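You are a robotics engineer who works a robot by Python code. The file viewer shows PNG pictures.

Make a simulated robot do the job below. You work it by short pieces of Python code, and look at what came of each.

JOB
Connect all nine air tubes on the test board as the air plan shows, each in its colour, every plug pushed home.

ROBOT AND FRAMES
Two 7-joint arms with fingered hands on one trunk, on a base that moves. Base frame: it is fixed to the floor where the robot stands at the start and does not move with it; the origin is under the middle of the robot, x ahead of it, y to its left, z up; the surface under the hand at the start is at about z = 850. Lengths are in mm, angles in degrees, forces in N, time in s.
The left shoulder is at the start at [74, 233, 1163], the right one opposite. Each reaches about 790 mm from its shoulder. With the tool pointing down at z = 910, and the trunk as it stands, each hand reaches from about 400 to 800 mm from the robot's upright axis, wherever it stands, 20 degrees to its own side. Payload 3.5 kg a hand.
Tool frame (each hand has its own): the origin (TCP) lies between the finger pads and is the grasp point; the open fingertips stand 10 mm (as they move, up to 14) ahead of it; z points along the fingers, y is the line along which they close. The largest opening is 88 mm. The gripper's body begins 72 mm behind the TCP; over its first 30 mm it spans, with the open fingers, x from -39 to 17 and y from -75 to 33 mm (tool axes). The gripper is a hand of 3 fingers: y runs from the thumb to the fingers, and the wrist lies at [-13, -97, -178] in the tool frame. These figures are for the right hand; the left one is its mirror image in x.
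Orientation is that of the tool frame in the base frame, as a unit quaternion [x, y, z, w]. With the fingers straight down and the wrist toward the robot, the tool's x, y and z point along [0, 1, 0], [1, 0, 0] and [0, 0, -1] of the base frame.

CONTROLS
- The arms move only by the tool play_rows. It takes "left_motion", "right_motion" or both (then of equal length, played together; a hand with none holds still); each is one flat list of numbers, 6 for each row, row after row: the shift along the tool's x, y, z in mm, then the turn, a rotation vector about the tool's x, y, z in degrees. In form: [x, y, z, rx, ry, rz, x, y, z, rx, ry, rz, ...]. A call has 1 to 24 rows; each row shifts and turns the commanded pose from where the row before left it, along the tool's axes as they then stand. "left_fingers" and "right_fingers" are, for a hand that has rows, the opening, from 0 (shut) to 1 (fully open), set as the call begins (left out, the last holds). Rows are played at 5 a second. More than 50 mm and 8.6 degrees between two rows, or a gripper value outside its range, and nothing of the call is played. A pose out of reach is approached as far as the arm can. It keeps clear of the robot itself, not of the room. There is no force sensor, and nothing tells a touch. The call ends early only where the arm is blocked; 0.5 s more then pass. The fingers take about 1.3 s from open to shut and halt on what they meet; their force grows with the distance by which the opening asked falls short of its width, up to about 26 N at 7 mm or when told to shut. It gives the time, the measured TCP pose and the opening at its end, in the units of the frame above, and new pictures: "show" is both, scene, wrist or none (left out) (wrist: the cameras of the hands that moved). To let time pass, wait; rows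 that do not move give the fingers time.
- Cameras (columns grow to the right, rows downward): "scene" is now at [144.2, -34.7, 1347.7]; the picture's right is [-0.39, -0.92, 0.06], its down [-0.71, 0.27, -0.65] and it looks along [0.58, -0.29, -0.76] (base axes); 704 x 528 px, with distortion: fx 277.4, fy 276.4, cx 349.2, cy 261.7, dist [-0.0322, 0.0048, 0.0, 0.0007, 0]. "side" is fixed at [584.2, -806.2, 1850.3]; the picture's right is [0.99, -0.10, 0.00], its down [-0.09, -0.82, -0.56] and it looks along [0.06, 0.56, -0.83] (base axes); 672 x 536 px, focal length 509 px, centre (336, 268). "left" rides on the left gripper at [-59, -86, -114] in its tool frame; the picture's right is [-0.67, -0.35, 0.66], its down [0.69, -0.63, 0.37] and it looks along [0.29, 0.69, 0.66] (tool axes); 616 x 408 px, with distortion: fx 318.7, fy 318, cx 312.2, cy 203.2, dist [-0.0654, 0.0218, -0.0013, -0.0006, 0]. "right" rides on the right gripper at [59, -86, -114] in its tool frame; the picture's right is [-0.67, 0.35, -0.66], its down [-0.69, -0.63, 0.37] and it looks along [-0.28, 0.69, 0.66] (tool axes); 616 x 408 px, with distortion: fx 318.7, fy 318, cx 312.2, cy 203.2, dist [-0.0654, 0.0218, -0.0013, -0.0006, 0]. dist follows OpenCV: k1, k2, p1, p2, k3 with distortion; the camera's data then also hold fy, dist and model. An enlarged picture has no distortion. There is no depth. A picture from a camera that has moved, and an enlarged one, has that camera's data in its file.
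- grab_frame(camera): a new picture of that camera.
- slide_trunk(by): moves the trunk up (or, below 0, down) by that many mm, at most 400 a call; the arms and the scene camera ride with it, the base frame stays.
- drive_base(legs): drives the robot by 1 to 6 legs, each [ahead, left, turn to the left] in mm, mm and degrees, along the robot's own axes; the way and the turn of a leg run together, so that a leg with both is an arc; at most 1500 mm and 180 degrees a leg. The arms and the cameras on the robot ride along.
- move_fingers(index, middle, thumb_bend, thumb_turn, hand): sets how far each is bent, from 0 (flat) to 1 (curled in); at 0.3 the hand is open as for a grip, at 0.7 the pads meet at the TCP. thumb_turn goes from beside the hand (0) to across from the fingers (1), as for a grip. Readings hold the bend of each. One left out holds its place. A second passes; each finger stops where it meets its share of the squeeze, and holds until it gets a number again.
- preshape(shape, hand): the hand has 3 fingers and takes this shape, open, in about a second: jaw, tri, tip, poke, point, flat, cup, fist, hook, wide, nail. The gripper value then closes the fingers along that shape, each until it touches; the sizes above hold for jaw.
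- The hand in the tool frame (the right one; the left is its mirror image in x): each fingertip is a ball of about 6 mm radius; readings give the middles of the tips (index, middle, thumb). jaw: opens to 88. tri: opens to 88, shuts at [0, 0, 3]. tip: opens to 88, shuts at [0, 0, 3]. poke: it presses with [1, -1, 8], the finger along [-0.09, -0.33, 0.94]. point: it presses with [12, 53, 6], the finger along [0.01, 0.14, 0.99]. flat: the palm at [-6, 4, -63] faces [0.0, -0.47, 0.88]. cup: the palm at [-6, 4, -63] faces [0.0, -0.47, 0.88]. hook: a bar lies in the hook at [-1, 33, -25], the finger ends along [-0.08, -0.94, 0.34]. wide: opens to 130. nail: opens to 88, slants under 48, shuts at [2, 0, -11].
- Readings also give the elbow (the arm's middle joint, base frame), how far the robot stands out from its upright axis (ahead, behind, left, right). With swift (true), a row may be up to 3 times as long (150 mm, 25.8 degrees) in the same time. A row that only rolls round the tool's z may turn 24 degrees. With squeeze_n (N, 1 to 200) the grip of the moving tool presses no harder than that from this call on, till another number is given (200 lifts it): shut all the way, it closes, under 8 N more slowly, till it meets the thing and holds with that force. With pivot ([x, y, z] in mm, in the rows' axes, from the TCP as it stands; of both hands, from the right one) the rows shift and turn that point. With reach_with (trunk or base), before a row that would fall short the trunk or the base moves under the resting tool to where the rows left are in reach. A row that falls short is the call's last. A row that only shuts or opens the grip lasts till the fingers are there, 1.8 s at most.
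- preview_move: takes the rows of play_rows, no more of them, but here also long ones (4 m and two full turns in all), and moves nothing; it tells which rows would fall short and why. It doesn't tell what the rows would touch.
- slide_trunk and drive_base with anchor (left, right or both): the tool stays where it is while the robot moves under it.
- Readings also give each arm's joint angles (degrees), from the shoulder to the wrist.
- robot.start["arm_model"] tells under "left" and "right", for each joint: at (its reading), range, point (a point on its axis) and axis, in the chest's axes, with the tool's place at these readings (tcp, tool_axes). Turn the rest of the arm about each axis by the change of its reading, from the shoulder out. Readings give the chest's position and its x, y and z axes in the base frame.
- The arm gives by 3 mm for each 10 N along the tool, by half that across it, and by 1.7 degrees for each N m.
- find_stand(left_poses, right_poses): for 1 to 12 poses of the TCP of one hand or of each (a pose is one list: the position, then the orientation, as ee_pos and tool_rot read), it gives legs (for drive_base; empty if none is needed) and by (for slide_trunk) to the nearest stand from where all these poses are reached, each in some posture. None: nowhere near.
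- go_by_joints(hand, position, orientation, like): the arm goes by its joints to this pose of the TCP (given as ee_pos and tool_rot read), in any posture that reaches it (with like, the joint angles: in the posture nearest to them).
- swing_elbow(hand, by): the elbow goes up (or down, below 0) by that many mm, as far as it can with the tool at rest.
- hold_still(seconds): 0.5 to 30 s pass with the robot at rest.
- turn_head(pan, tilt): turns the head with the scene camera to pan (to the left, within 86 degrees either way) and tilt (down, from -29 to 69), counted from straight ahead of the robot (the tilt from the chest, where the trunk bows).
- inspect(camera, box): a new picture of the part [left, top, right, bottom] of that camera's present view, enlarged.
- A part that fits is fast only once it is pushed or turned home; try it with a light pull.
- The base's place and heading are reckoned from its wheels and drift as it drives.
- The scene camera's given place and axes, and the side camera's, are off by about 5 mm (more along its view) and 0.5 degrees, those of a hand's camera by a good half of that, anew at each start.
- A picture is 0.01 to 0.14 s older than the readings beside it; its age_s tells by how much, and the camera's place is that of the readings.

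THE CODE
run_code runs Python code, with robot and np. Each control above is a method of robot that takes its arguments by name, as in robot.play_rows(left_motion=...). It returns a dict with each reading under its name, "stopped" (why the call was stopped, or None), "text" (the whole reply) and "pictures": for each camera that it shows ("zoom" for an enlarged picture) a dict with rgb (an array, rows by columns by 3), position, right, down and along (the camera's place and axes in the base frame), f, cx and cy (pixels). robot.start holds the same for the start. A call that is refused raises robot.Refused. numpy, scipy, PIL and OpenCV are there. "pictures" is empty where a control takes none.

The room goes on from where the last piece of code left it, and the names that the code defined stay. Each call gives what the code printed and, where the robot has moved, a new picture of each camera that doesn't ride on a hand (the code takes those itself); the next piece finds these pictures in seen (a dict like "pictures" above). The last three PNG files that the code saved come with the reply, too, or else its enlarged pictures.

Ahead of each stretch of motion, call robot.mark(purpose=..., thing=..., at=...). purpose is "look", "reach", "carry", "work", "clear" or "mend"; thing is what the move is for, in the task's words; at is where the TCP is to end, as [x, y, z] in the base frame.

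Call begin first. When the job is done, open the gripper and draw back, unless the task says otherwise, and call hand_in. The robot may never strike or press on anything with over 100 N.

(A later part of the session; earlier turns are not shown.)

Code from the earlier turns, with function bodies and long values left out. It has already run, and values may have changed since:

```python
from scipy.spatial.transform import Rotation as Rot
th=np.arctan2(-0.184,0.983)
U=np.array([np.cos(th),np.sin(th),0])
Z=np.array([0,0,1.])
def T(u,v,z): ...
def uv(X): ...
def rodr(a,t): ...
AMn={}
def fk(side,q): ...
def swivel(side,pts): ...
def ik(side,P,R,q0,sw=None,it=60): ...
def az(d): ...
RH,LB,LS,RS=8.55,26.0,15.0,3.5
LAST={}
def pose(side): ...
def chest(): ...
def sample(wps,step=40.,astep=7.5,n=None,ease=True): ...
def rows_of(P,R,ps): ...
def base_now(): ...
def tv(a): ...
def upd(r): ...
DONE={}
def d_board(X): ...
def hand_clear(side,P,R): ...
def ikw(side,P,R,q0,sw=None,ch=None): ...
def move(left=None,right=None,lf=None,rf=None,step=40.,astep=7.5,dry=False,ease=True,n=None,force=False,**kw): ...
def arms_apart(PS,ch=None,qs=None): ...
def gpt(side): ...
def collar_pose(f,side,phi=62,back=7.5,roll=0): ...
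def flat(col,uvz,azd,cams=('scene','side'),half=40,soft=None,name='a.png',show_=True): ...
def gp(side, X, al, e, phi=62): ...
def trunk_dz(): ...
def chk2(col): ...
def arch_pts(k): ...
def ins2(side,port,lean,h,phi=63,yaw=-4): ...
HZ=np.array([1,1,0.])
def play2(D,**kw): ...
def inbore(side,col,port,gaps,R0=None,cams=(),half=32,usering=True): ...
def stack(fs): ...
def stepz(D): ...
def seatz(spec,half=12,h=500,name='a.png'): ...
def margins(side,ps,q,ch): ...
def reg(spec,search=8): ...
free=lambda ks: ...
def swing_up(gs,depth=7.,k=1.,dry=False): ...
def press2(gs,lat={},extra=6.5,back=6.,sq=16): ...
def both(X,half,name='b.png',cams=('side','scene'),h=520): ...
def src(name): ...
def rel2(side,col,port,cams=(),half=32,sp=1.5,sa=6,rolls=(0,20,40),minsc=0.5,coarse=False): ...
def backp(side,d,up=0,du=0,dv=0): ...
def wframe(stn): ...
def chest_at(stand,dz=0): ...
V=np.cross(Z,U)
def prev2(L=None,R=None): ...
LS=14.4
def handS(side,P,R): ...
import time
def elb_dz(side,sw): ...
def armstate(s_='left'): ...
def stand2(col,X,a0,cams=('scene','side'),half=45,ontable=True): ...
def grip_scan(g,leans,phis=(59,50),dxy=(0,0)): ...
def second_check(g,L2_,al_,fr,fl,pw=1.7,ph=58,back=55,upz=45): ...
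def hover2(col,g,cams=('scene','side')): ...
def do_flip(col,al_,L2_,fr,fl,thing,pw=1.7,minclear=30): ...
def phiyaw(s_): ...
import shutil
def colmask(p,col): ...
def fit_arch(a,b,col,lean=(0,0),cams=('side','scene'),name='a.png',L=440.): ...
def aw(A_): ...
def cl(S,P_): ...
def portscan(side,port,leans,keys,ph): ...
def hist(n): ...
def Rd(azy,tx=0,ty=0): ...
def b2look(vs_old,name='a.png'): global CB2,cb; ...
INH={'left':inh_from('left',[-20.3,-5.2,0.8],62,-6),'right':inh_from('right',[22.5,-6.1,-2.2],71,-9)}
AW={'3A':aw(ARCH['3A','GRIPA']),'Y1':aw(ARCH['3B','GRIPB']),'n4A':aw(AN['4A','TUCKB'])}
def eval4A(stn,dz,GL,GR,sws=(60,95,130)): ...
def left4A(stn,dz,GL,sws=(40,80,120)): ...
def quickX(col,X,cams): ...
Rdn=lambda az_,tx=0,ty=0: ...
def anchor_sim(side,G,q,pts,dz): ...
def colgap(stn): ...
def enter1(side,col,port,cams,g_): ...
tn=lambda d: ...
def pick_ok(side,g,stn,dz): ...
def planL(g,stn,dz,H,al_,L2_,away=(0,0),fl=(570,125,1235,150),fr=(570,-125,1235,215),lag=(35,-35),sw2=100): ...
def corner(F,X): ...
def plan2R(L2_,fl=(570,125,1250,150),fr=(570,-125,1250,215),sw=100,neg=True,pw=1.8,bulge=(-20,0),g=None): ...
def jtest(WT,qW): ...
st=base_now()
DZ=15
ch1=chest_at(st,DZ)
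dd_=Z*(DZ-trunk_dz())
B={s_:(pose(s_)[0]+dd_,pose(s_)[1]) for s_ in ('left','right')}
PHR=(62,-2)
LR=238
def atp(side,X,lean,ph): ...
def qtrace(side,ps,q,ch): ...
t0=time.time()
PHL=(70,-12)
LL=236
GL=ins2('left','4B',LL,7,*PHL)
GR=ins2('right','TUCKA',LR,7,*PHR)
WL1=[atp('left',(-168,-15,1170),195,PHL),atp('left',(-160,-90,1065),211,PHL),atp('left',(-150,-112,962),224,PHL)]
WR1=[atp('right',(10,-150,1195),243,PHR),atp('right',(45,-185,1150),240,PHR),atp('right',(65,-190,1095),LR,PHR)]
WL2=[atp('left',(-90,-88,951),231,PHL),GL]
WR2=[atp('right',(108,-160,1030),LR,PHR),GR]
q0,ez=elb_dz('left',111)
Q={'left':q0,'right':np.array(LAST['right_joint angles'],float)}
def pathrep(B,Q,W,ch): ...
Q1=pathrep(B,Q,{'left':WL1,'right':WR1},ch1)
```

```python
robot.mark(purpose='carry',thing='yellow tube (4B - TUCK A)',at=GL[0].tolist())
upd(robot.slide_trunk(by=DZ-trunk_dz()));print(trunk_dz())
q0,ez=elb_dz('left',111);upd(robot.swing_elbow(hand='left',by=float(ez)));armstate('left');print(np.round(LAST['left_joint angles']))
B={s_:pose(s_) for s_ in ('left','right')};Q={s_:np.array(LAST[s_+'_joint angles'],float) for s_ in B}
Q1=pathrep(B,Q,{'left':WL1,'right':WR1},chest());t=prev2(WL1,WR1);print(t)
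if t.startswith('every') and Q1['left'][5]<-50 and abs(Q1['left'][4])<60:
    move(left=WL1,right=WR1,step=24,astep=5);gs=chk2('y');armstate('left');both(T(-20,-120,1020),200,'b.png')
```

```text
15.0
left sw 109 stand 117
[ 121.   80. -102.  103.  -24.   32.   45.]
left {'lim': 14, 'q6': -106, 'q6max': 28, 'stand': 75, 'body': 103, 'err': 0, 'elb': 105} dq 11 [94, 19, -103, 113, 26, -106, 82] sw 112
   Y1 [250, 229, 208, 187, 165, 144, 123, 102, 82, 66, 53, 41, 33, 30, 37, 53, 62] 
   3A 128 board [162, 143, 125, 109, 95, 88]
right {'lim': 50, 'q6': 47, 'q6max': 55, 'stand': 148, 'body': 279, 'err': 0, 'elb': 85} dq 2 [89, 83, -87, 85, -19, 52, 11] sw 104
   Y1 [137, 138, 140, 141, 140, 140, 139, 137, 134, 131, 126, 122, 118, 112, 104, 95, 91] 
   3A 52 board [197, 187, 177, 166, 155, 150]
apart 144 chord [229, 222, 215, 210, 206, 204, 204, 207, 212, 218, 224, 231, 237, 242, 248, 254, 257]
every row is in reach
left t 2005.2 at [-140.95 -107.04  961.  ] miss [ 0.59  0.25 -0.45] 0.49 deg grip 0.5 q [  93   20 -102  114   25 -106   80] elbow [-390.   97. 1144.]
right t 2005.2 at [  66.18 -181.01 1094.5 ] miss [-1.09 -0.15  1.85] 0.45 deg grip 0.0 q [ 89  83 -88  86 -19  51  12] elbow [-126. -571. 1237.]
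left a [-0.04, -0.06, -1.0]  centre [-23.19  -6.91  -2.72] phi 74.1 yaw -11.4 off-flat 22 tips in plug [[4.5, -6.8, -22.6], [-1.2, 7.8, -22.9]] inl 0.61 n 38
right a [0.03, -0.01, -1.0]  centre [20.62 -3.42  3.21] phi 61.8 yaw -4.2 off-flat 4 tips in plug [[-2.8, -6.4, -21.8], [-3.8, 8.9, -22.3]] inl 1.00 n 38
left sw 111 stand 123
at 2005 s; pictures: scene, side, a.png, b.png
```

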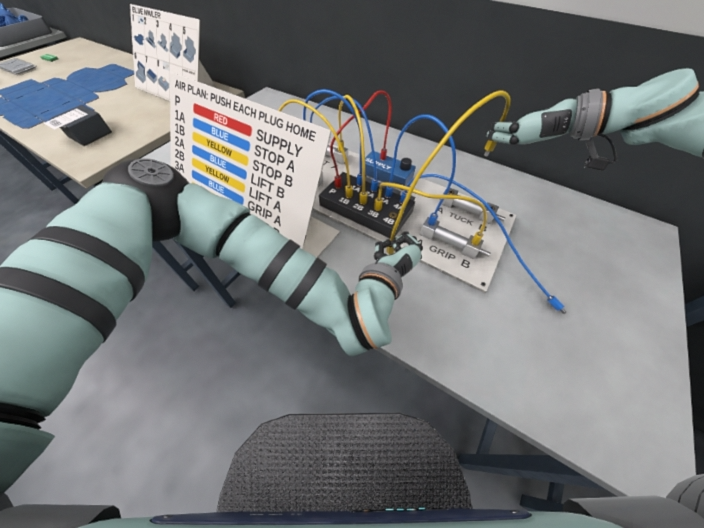

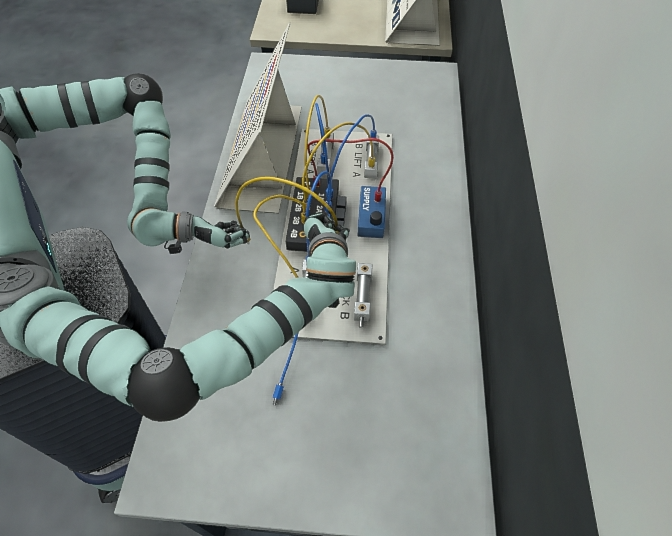

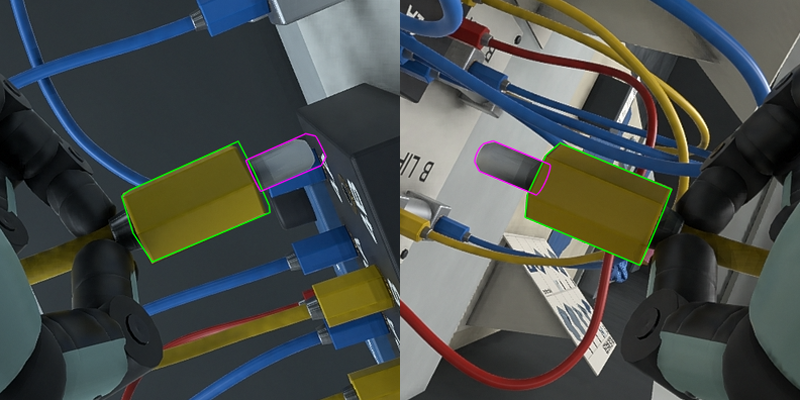

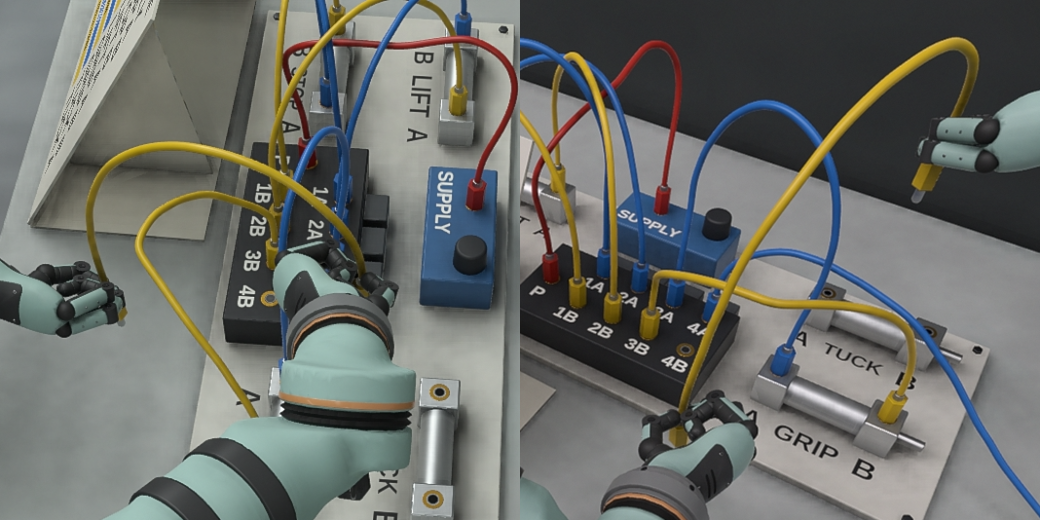

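```python
PHL=(72,-11);PHR=phiyaw('right')
GL=ins2('left','4B',LL,8,*PHL);GR=ins2('right','TUCKA',LR,7,*PHR);print(hand_clear('left',GL[0]-Z*23,GL[1]))
WL2=[atp('left',(-85,-86,958),231,PHL),GL];WR2=[atp('right',(110,-158,1025),LR,PHR),GR]
B={s_:pose(s_) for s_ in ('left','right')};Q={s_:np.array(LAST[s_+'_joint angles'],float) for s_ in B}
Q2=pathrep(B,Q,{'left':WL2,'right':WR2},chest());t=prev2(WL2,WR2);print(t)
if t.startswith('every'):
    move(left=WL2,right=WR2,step=14,astep=4);gs=chk2('y');shutil.copy('a.png','c.png');armstate('left');both(T(40,-110,1000),170,'b.png')
    gl,gr=stack([lambda:rel2('left','y','4B',[]),lambda:rel2('right','y','TUCKA',['scene'])])
```

```text
board 17 (part 14) stand 123
left {'lim': 32, 'q6': -104, 'q6max': 0, 'stand': 95, 'body': 114, 'err': 0, 'elb': 77} dq 6 [96, 9, -104, 77, 26, -85, 74] sw 118
   Y1 [58, 50, 47, 44, 41, 38, 25, 19] 
   3A 33 board [46, 33, 25, 23, 22, 21]
right {'lim': 49, 'q6': 53, 'q6max': 62, 'stand': 250, 'body': 276, 'err': 0, 'elb': 51} dq 5 [75, 57, -85, 51, -16, 62, -7] sw 106
   Y1 [92, 92, 95, 95, 92, 91, 89, 88] 
   3A 49 board [123, 102, 79, 56, 32, 20]
apart 81 chord [251, 240, 227, 213, 198, 185, 173, 168]
every row is in reach
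left t 2008.4 at [-19.95 -52.49 954.5 ] miss [-1.91 -0.26  1.61] 0.68 deg grip 0.0 q [  97   10 -104   79   27  -88   75] elbow [-367.   44. 1143.]
right t 2008.4 at [ 129.44 -137.45  946.1 ] miss [ 2.19 -0.27 -1.55] 0.41 deg grip 0.0 q [ 74  58 -83  53 -17  61  -6] elbow [ -95. -477. 1131.]
left a [0.15, 0.03, -0.99]  centre [-21.49  -4.39   0.49] phi 66.6 yaw -4.4 off-flat -12 tips in plug [[0.5, -7.2, -21.1], [3.5, 6.7, -23.2]] inl 0.89 n 27
right a [-0.01, 0.02, -1.0]  centre [20.66 -3.68  2.61] phi 61.4 yaw -3.0 off-flat 2 tips in plug [[-2.3, -7.0, -21.5], [-2.9, 8.2, -22.3]] inl 0.97 n 40
left sw 118 stand 98
  ring left (array([-2.  , -1.67]), 0.77)
 [-23.81 -55.4  932.43] a [0.176, 0.051, -0.983] tip [-18.99 -54.01 905.5 ] inl 0.84 n 38 sc 14.0 sd [0.67 0.37 0.26] [1.07 1.24 0.95] off [[0.0, 0.0]]
  centre [-21.45  -4.38   0.22] phi 64.9 yaw -3.8 off-flat 6 tips in plug [[1.8, -7.0, -21.0], [0.4, 7.2, -23.2]] inl 0.84 n 38
tip - port [ 7.01  5.99 10.13] gap 24.3 reading error [-0.46  2.33 -1.08]
  ring right (array([-1.45, -1.1 ]), 0.85)
  ring scene (array([0.62, 0.45]), 0.81)
 [ 127.64 -144.59  928.17] a [-0.005, 0.017, -1.0] tip [ 127.52 -144.13  900.77] inl 0.93 n 44 sc 20.7 sd [0.11 0.42 0.13] [0.66 0.9  0.65] off [[0.0, 0.0], [-0.0, -0.0]]
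  centre [20.62 -3.56  2.77] phi 61.3 yaw -3.0 off-flat 2 tips in plug [[-2.4, -6.9, -21.5], [-3.0, 8.4, -22.3]] inl 0.93 n 44
tip - port [ 2.52 -0.13  7.41] gap 21.8 reading error [0.44 0.1  1.76]
at 2008 s; pictures: scene, side, c.png, b.png, a.png
```

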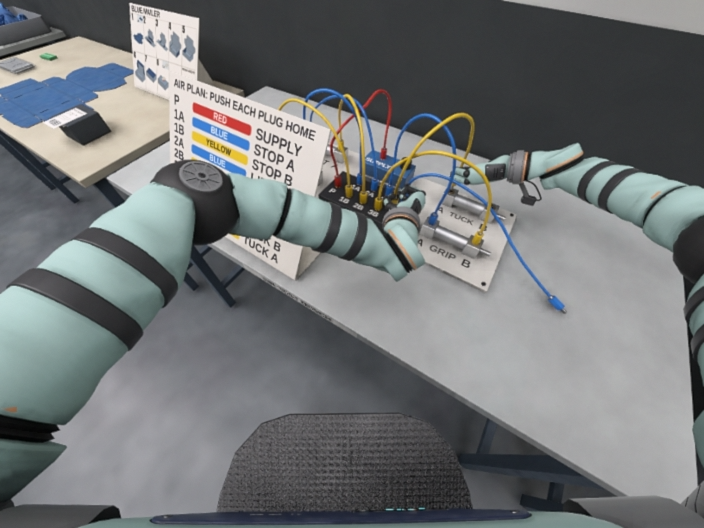

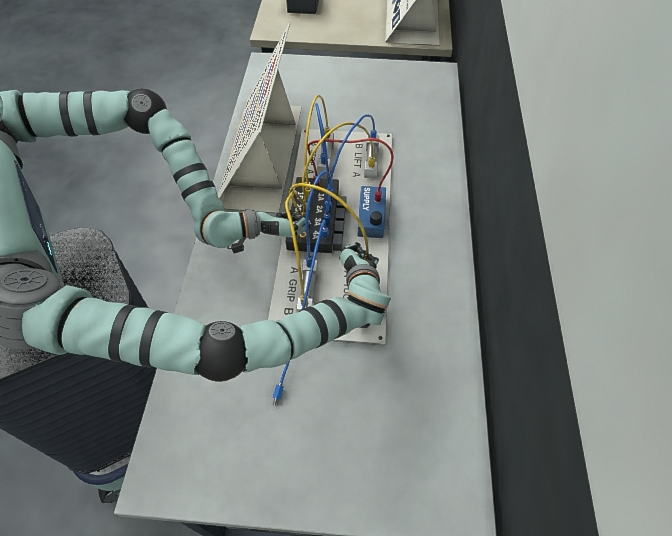

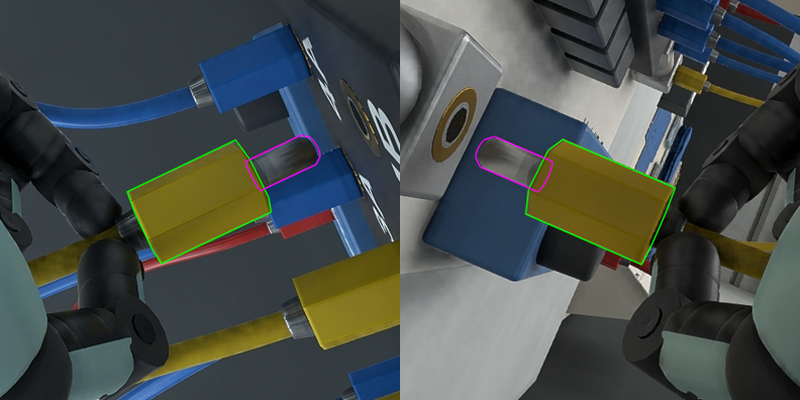

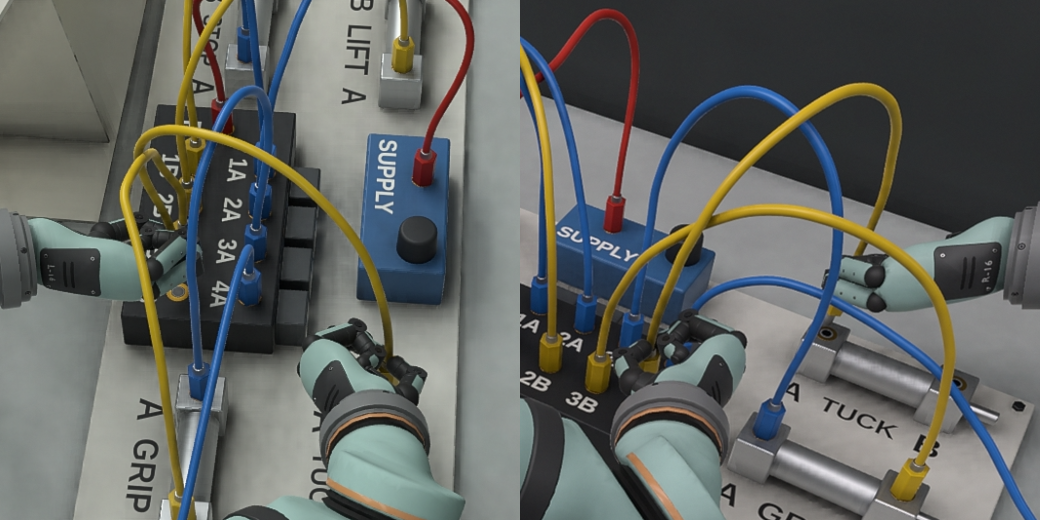

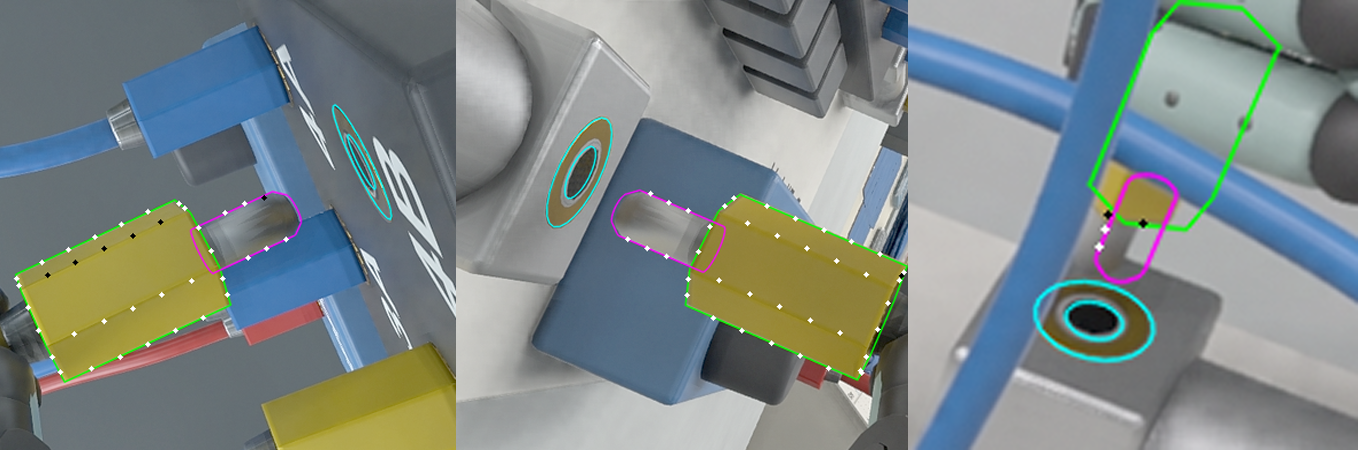

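```python
def aim(gs,h=2.5,k=0.8,corr={}):
    a={}
    for s,g in gs.items():
        P,R=pose(s);c,Rh=INH[s];piv=P+R@(c+Rh[:,2]*(LB/2+LS));w=np.cross(g['a'],-Z);w=w/max(np.linalg.norm(w),1e-9)*np.arccos(min(1,-g['a'][2]))*k;ps=[]
        d=-g['d']-corr.get(s,0*Z)+Z*h
        for f,fz in ((.5,.2),(1,.6),(1.,1.)):
            Qm=Rot.from_rotvec(w*f).as_matrix();ps.append((piv+Qm@(P-piv)+d*HZ*f+Z*d[2]*fz,Qm@R))
        a[s+'_motion']=rows_of(P,R,ps);P,R=ps[-1];print(s,'turn %.1f'%np.degrees(np.linalg.norm(w)),'home:',hand_clear(s,P-Z*(h+15),R))
    upd(robot.play_rows(**a))
robot.mark(purpose='work',thing='yellow tube plugs into 4B and TUCK A',at=[float(v) for v in T(-26,-60,932)])
aim({'left':gl,'right':gr},corr={'right':az(104)*1.6})
gl,gr=stack([lambda:rel2('left','y','4B',[]),lambda:rel2('right','y','TUCKA',['scene'])])
seatz([('scene','TUCKA'),('side','TUCKA'),('scene','4B'),('side','4B')],half=16,h=380,name='b.png')
```

```text
left turn 8.4 home: board 21 (part 15) stand 125
right turn 0.8 home: board 23 (part 14) stand 306
  ring left (array([-1.95, -2.17]), 0.87)
 [-26.38 -61.   925.76] a [0.056, -0.003, -0.998] tip [-24.84 -61.08 898.41] inl 0.87 n 38 sc 17.1 sd [0.52 0.29 0.12] [0.63 1.07 0.92] off [[0.0, 0.0]]
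  centre [-21.54  -4.32  -0.29] phi 64.6 yaw -2.4 off-flat -6 tips in plug [[0.5, -8.3, -21.7], [2.1, 6.8, -23.9]] inl 0.87 n 38
tip - port [ 1.16 -1.08  3.04] gap 17.4 reading error [-0.76  2.68 -0.86]
  ring right (array([ 0.5, -0.5]), 0.9)
  ring scene (array([0.62, 0.62]), 0.77)
 [ 124.65 -145.91  923.4 ] a [-0.01, -0.002, -1.0] tip [ 124.39 -145.96  896.  ] inl 0.88 n 48 sc 19.5 sd [0.11 0.43 0.11] [1.04 0.25 0.68] off [[0.0, 0.0], [-0.0, 0.0]]
  centre [20.73 -3.68  2.51] phi 62.1 yaw -3.1 off-flat 2 tips in plug [[-7.3, -1.4, -21.5], [5.6, 6.8, -22.2]] inl 0.88 n 48
tip - port [-0.61 -1.96  2.63] gap 17.0 reading error [ 0.65  0.11 -0.27]
at 2010 s; pictures: scene, side, a.png, b.png
```

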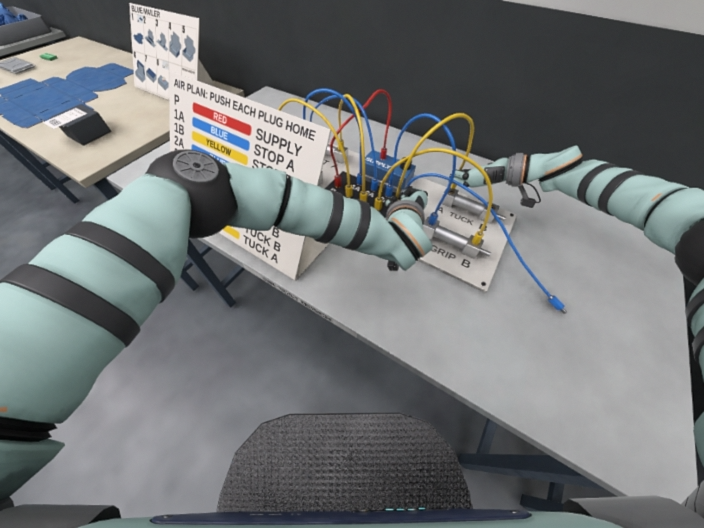

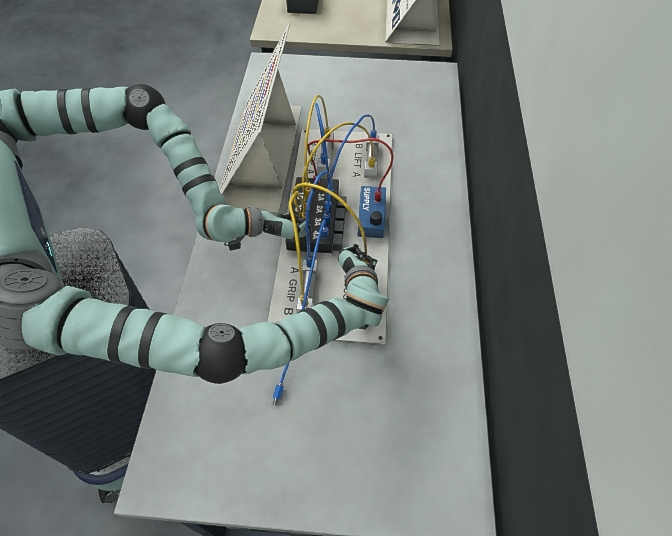

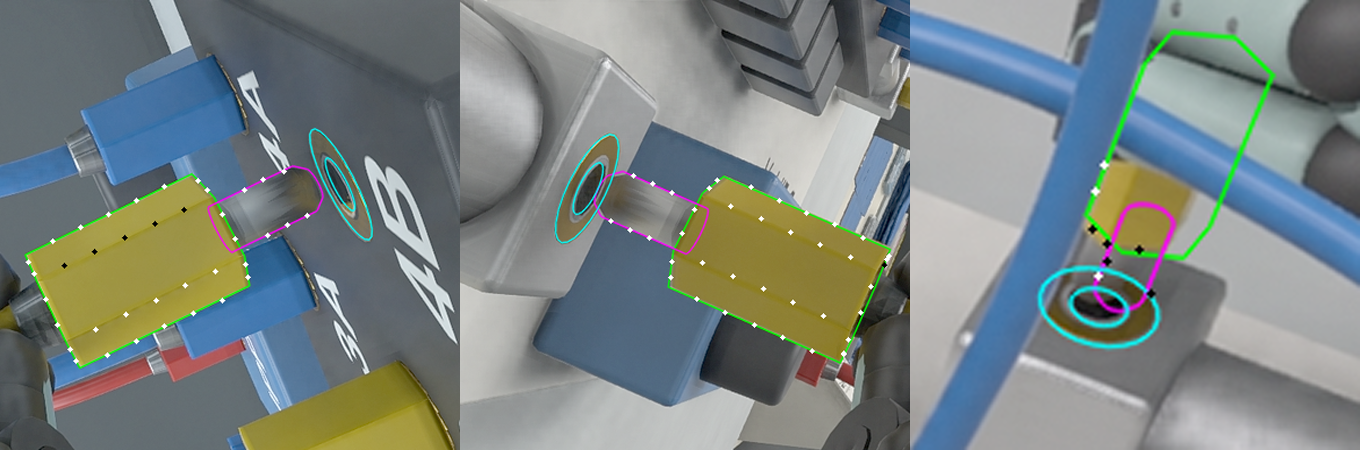

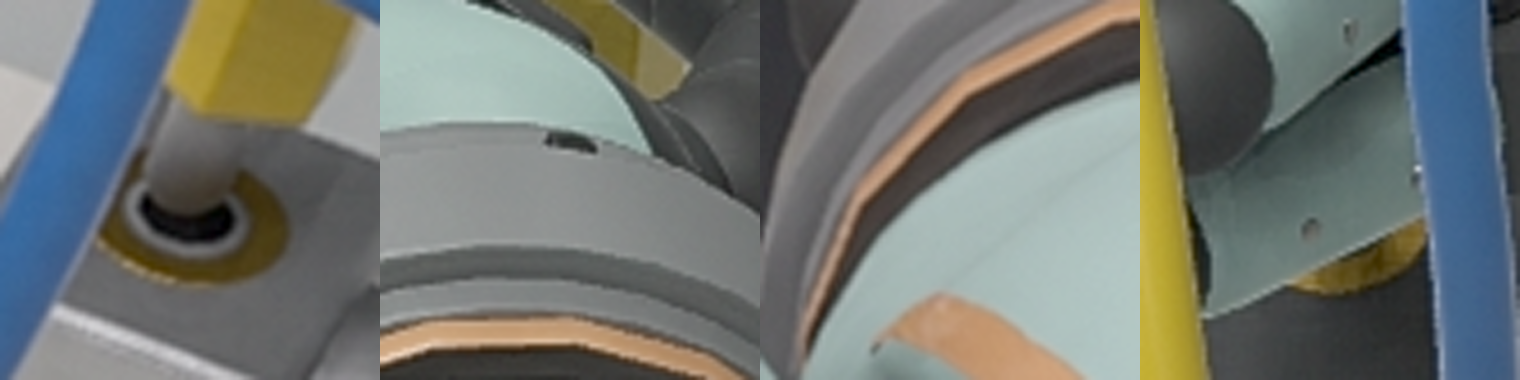

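```python
dl=gl['d'];play2({'left':[-dl*HZ*0.9,-Z*(dl[2]+2.8)/2,-Z*(dl[2]+2.8)/2],'right':[0*Z,-Z*3.1,-Z*3.1]})
gl,gr=stack([lambda:rel2('left','y','4B',[]),lambda:rel2('right','y','TUCKA',[])])
seatz([('left','4B'),('right','TUCKA'),('scene','TUCKA')],half=14,h=420,name='b.png')
```

```text
t 2010.5 left asked [-1.   1.  -5.8] went [-1.9  1.3 -6. ] [[-2.8, 4.8, -10.6], [-0.3, -10.3, -12.0]]
t 2010.5 right asked [ 0.   0.  -6.2] went [ 0.9  0.1 -6.3] [[3.2, 4.5, -9.4], [2.2, -10.7, -10.9]]
  ring left (array([-1.28, -1.28]), 0.92)
 [-27.98 -60.68 920.09] a [0.044, -0.003, -0.999] tip [-26.78 -60.75 892.72] inl 0.97 n 38 sc 19.4 sd [0.53 0.29 0.11] [0.56 1.05 0.71] off [[0.0, 0.0]]
  centre [-21.44  -4.32  -0.29] phi 64.9 yaw -3.0 off-flat -9 tips in plug [[0.2, -8.1, -21.7], [2.7, 6.9, -23.8]] inl 0.97 n 38
tip - port [-0.78 -0.75 -2.65] gap 11.7 reading error [-0.46  1.64 -0.62]
  ring right (array([-0.22, -0.4 ]), 0.92)
 [ 125.18 -146.03  917.91] a [-0.007, 0.002, -1.0] tip [ 124.99 -145.97  890.51] inl 0.92 n 38 sc 18.3 sd [0.13 0.55 0.15] [0.58 1.15 0.69] off [[0.0, 0.0]]
  centre [20.62 -3.78  2.3 ] phi 61.9 yaw -3.1 off-flat 3 tips in plug [[-5.1, 5.4, -21.3], [8.5, -1.6, -22.1]] inl 0.92 n 38
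tip - port [-0.01 -1.97 -2.86] gap 11.5 reading error [0.28 0.06 0.36]
at 2011 s; pictures: scene, side, a.png, b.png
```

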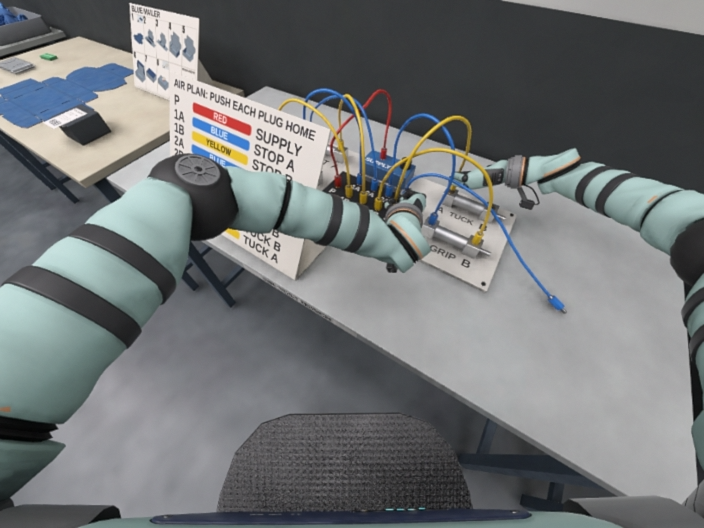

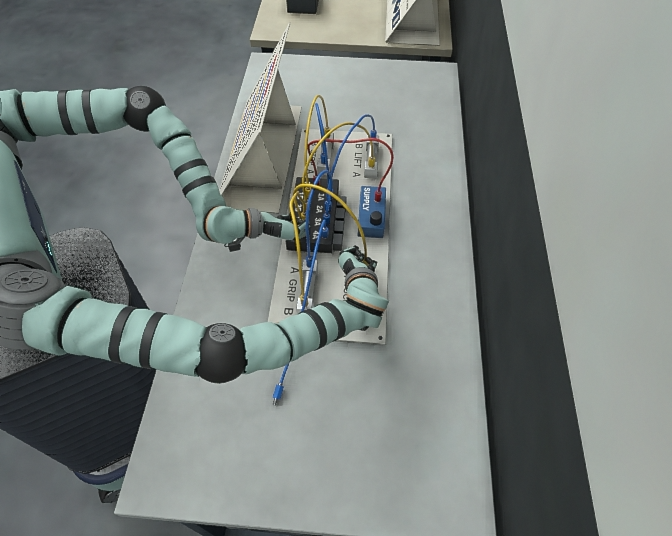

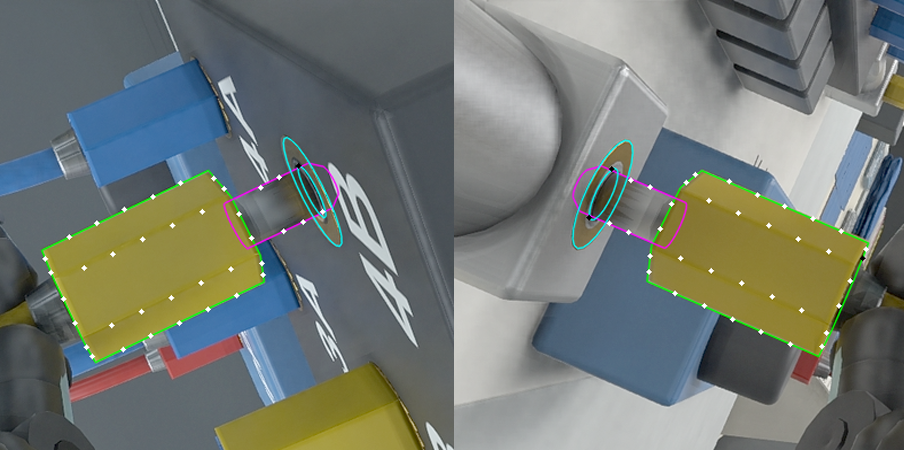

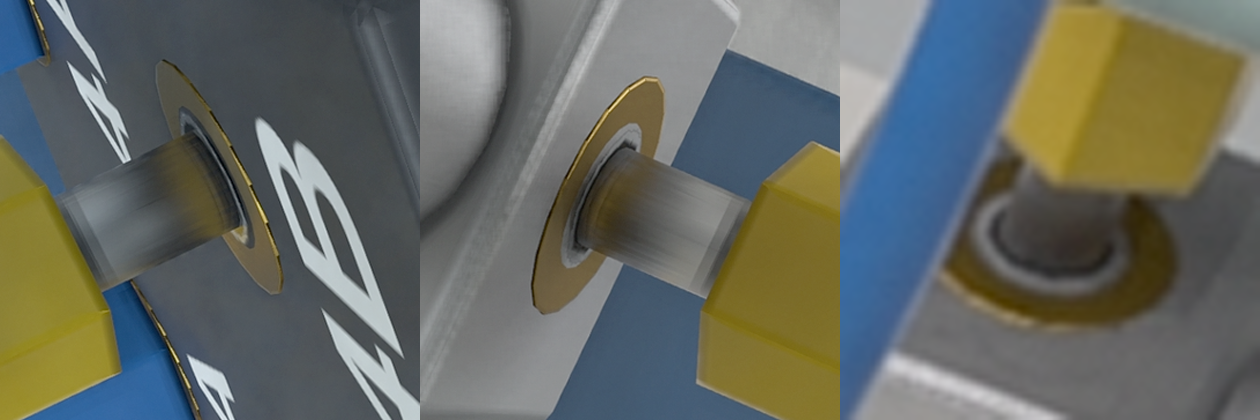

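```python
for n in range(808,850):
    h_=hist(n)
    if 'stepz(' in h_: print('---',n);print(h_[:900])
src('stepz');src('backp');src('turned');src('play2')
swing_up({'left':gl,'right':gr},depth=6.,k=0.7)
gl,gr=stack([lambda:inbore('left','y','4B',(8.5,7,10)),lambda:inbore('right','y','TUCKA',(8.5,7,10))]);shutil.copy('a.png','c.png')
if all(6.5<g_['gap']<10.8 for g_ in (gl,gr)):
    press2({'left':gl,'right':gr},lat={'left':gl['a']*HZ*18,'right':gr['a']*HZ*18},extra=6)
    seatz([('left','4B'),('right','TUCKA'),('scene','TUCKA')],half=14,h=450,name='b.png')
```

```text
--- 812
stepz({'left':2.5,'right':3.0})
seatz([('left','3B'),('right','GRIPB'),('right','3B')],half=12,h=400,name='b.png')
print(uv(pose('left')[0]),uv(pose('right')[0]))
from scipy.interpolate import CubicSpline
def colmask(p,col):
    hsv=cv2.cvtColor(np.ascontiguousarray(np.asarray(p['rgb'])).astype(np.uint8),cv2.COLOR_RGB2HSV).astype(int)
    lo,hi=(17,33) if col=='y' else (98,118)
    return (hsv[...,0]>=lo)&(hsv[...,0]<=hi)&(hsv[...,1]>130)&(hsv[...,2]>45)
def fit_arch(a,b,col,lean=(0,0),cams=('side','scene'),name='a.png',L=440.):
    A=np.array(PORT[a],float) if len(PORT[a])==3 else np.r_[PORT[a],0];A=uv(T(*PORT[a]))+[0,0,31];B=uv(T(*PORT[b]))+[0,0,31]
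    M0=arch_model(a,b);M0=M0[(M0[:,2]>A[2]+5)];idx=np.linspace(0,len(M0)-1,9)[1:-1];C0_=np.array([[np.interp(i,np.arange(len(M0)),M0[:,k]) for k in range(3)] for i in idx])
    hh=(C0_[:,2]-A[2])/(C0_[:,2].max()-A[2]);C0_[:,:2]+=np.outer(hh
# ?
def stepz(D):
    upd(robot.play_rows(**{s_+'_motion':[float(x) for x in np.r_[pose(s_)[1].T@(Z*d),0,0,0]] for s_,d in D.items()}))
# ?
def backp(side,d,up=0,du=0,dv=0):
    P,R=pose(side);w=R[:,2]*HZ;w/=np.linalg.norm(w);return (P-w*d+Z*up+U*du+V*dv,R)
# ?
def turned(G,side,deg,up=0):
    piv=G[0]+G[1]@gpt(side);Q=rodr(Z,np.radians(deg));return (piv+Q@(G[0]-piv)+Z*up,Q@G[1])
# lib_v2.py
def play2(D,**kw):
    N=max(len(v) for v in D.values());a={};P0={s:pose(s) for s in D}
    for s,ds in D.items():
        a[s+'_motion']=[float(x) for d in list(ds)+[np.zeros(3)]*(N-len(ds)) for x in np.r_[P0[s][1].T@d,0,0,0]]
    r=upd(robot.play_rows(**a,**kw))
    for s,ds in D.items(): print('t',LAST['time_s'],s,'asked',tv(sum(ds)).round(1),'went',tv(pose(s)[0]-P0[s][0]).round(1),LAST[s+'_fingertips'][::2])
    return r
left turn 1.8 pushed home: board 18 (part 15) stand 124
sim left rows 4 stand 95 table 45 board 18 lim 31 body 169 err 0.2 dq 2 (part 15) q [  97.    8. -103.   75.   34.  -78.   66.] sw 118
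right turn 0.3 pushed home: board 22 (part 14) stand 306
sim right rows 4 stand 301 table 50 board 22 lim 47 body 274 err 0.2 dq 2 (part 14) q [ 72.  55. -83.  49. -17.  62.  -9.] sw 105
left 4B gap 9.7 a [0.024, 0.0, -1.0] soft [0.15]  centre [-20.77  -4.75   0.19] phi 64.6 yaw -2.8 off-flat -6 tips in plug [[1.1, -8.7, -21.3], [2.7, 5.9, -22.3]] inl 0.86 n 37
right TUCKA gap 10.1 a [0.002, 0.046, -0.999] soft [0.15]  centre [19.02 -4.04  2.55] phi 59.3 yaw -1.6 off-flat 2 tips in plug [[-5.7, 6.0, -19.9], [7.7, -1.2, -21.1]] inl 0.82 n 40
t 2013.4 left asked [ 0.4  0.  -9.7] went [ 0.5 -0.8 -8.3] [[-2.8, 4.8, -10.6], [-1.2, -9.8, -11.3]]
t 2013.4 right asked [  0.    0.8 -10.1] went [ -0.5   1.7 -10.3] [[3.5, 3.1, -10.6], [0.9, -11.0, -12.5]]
at 2013 s; pictures: scene, side, a.png, c.png, b.png
```

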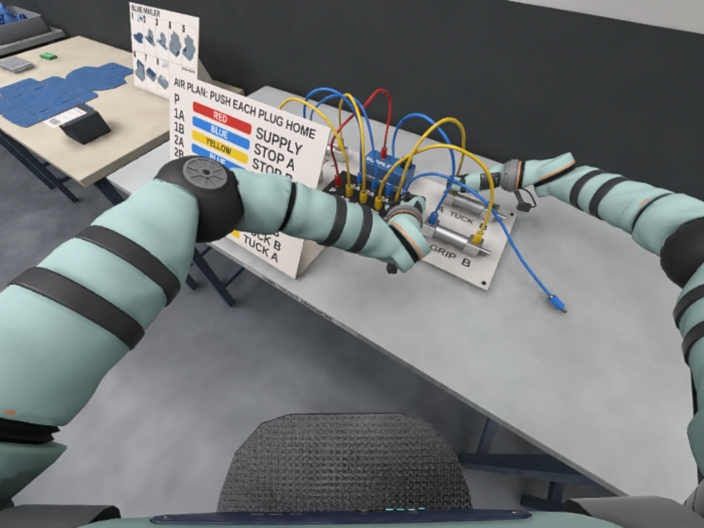

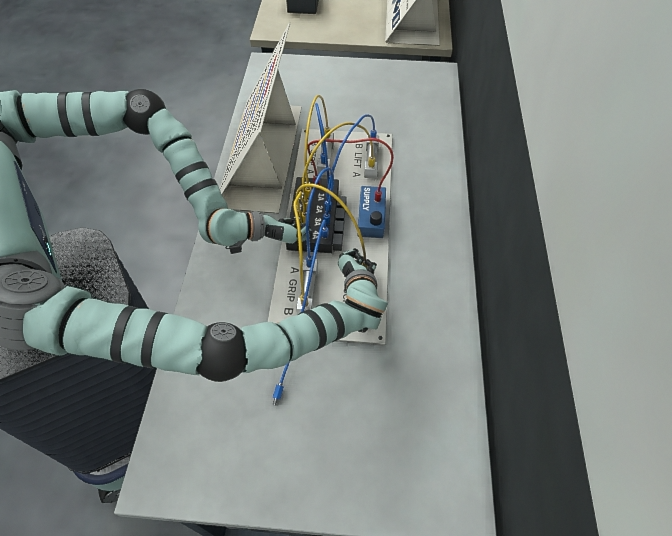

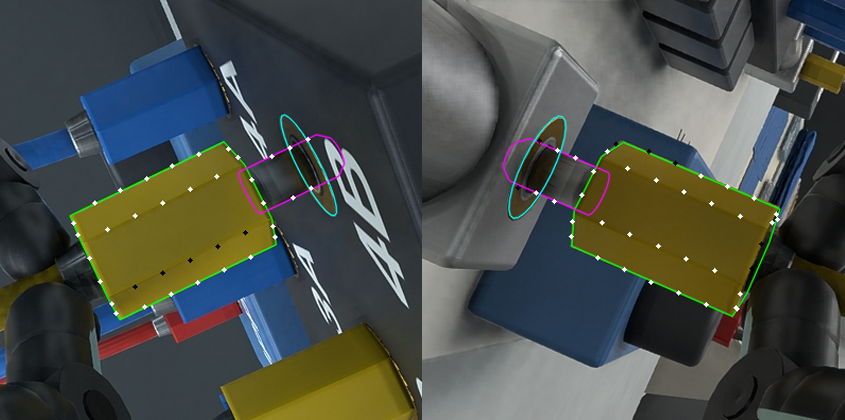

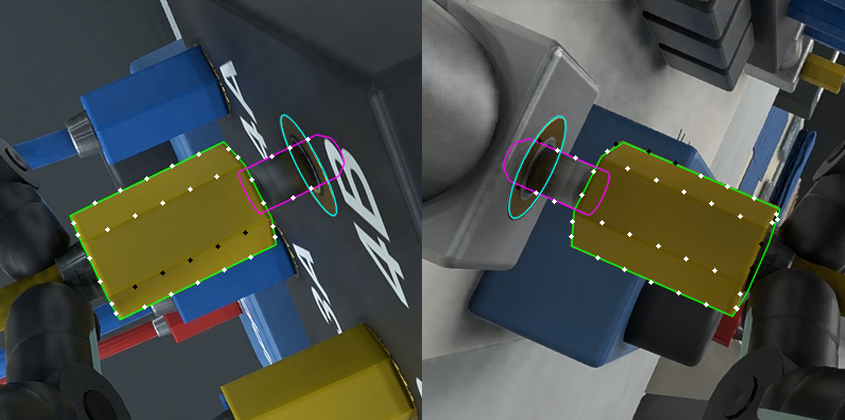

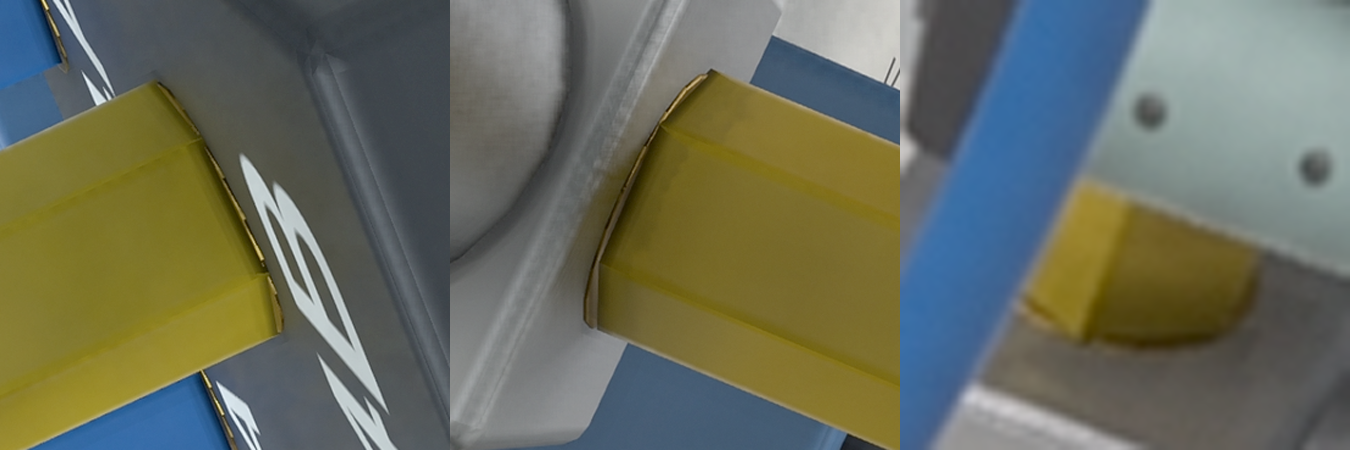

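```python
z0={s_:pose(s_)[0][2] for s_ in ('left','right')}
stepz({'left':2.0,'right':3.0});print({s_:pose(s_)[0][2]-z0[s_] for s_ in z0})
seatz([('left','4B'),('right','TUCKA'),('scene','TUCKA')],half=14,h=450,name='b.png')
try:
    C1=fit_arch('3B','GRIPB','y',lean=(-30,0),name='c.png');AW['Y1']=arch_pts(('3B','GRIPB'))
except Exception as e: print(e)
gB2=flat('b',(-30,-440),248,cams=('scene','side'),name='a.png')
```

```text
{'left': np.float64(0.7000000000000455), 'right': np.float64(1.8000000000000682)}
length 437 [[-26, -20, 926], [-27, -23, 971], [-32, -44, 1008], [-30, -67, 1034], [-14, -77, 1055], [-3, -102, 1070], [-5, -138, 1080], [-10, -175, 1076], [-6, -210, 1051], [-4, -230, 1012], [-2, -241, 967], [0, -246, 924]]
 [ -30.61 -436.96  858.88] a [-0.206, -0.926, -0.317] tip [ -36.26 -462.32  850.19] inl 0.45 n 74 sc 7.7 sd [0.7  0.4  0.81] [0.73 0.48 1.25] off [[0.0, 0.0], [-2.2, -2.1]]
at 2014 s; pictures: scene, side, b.png, c.png, a.png
```

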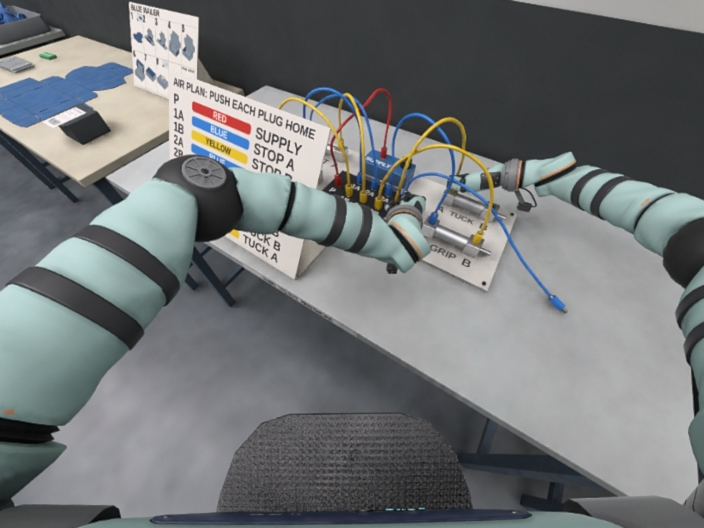

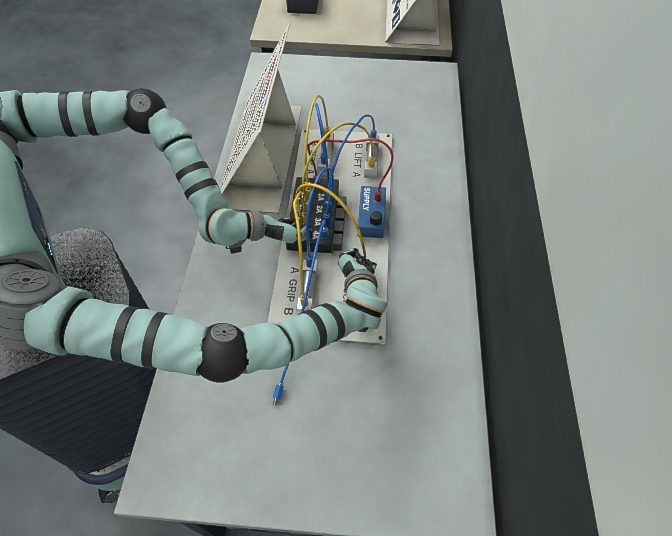

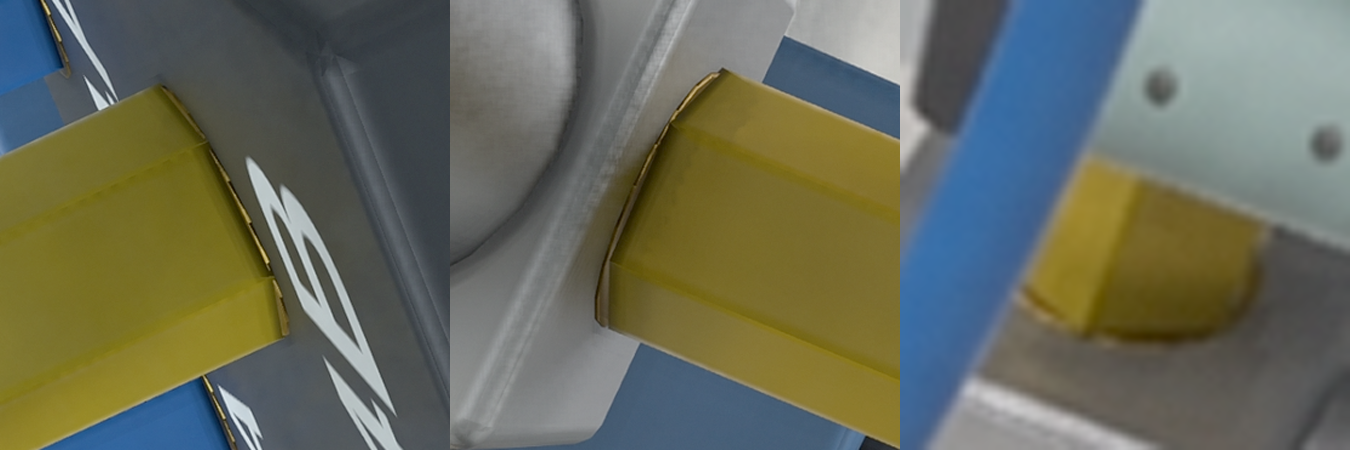

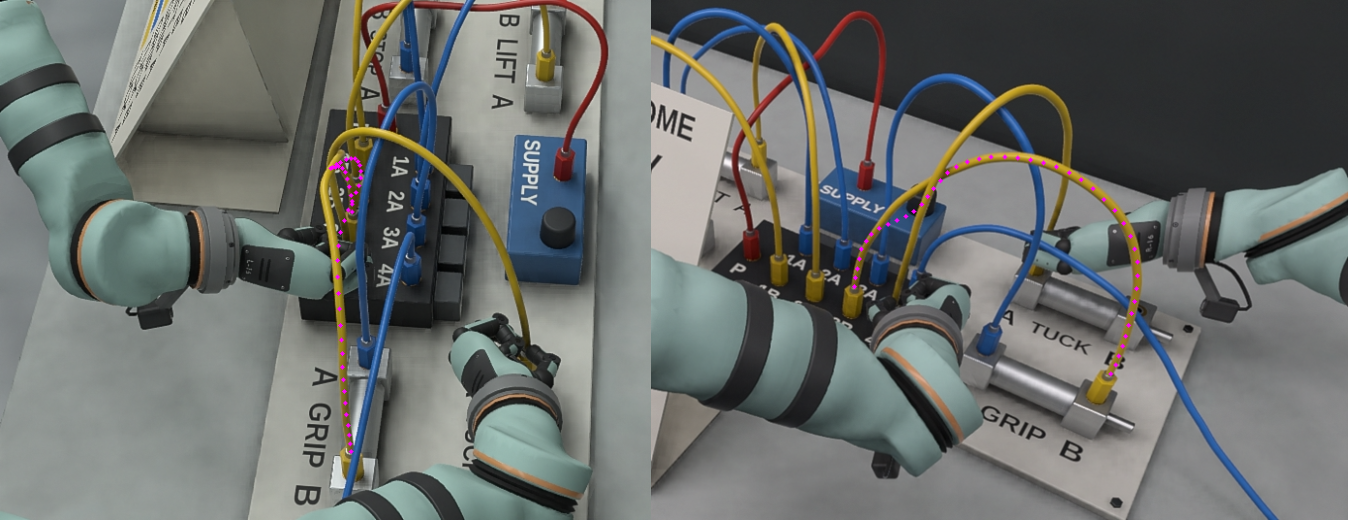

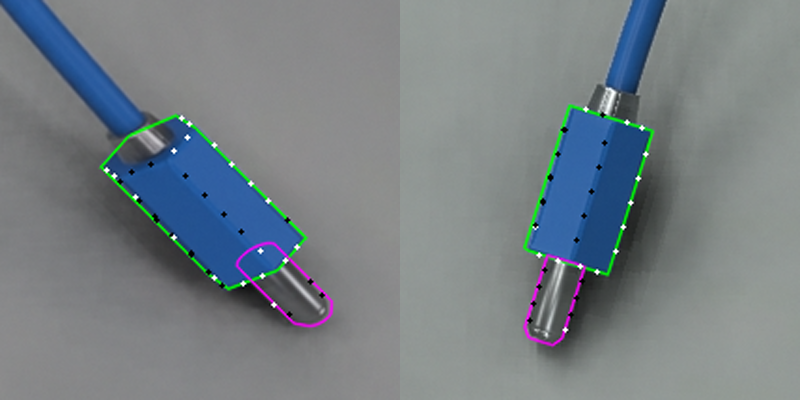

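```python
t0=time.time();DONE['4B']='y';DONE['TUCKA']='y';g=gB2
G=collar_pose(g,'right',62);print(uv(G[0]),tv(G[1][:,2]),tv(G[1][:,0]))
def route(G,lean=238,ph=(62,-2)):
    pk=uv(G[0]+G[1]@gpt('right'));A0=np.degrees(np.arctan2(g['a']@V,g['a']@U))%360
    OUT=[backp('right',30,12),gp('right',(85,-260,1010),245,-80),gp('right',(20,-380,985),252,-48),(G[0]+Z*45,G[1]),G]
    FL=[(G[0]+Z*22,G[1]),gp('right',(pk[0]+25,pk[1]+22,925),A0-4,-40),gp('right',(60,-345,965),(A0+lean)/2,-68),gp('right',(110,-270,968),lean,-88),ins2('right','TUCKB',lean,7,*ph)]
    return OUT,FL
OUT,FL=route(G);qr=np.array(LAST['right_joint angles'],float)
for stn,dz in ((st,15),(st,-30),(st,60),((-580,-300,45),15),((-580,-380,45),15),((-580,-380,55),15)):
    ch=chest_at(np.array(stn,float),dz);q=qr
    if stn is not st: q=ikw('right',*OUT[1],qr,100,ch);ps=sample(OUT[1:],25,6)
    else: ps=sample([pose('right')]+OUT,25,6)
    m,qG=margins('right',ps,q,ch);m2,qE=margins('right',sample([G]+FL,25,6),qG,ch)
    print(np.round(stn),dz,tuple(m.values()),qG.round().astype(int).tolist(),tuple(m2.values()),qE.round().astype(int).tolist())
print(time.time()-t0,AMn['right']['lim'].tolist())
```

```text
[ -29.2  -416.86  856.17] [-0.04 -0.16 -0.99] [-0.21 -0.96  0.17]
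[-583. -291.   33.] 15 (34, 57, 106, 302, 278, 0, 53) [86, 74, -113, 77, -73, 99, 20] (34, 69, 102, 305, 294, 0, 58) [70, 70, -84, 58, -18, 70, -15]
[-583. -291.   33.] -30 (39, 54, 115, 295, 287, 0, 65) [92, 83, -108, 86, -79, 105, 23] (39, 66, 109, 282, 301, 0, 68) [77, 79, -85, 68, -17, 66, -10]
[-583. -291.   33.] 60 (29, 64, 100, 302, 253, 0, 31) [79, 64, -117, 65, -67, 96, 15] (30, 72, 97, 306, 281, 0, 42) [64, 58, -83, 42, -20, 77, -21]
[-580 -300   45] 15 (41, 76, 112, 299, 323, 0, 81) [40, 91, -59, 88, -90, 106, 25] (44, 65, 108, 278, 322, 0, 71) [33, 84, -43, 71, -28, 65, -7]
[-580 -380   45] 15 (50, 68, 106, 292, 312, 0, 79) [65, 84, -85, 85, -81, 100, 33] (51, 56, 102, 261, 312, 0, 69) [52, 78, -62, 69, -23, 56, -4]
[-580 -380   55] 15 (28, 67, 111, 255, 313, 0, 84) [11, 88, -25, 91, -95, 109, 34] (46, 66, 110, 200, 312, 0, 76) [10, 70, 2, 76, -63, 66, 15]
0.51324462890625 [[-66.0, 170.0], [-23.0, 147.0], [-147.0, 147.0], [2.0, 144.0], [-164.0, 164.0], [-164.0, 164.0], [-172.0, 172.0]]
at 2014 s; pictures: none, as the robot has not moved
```

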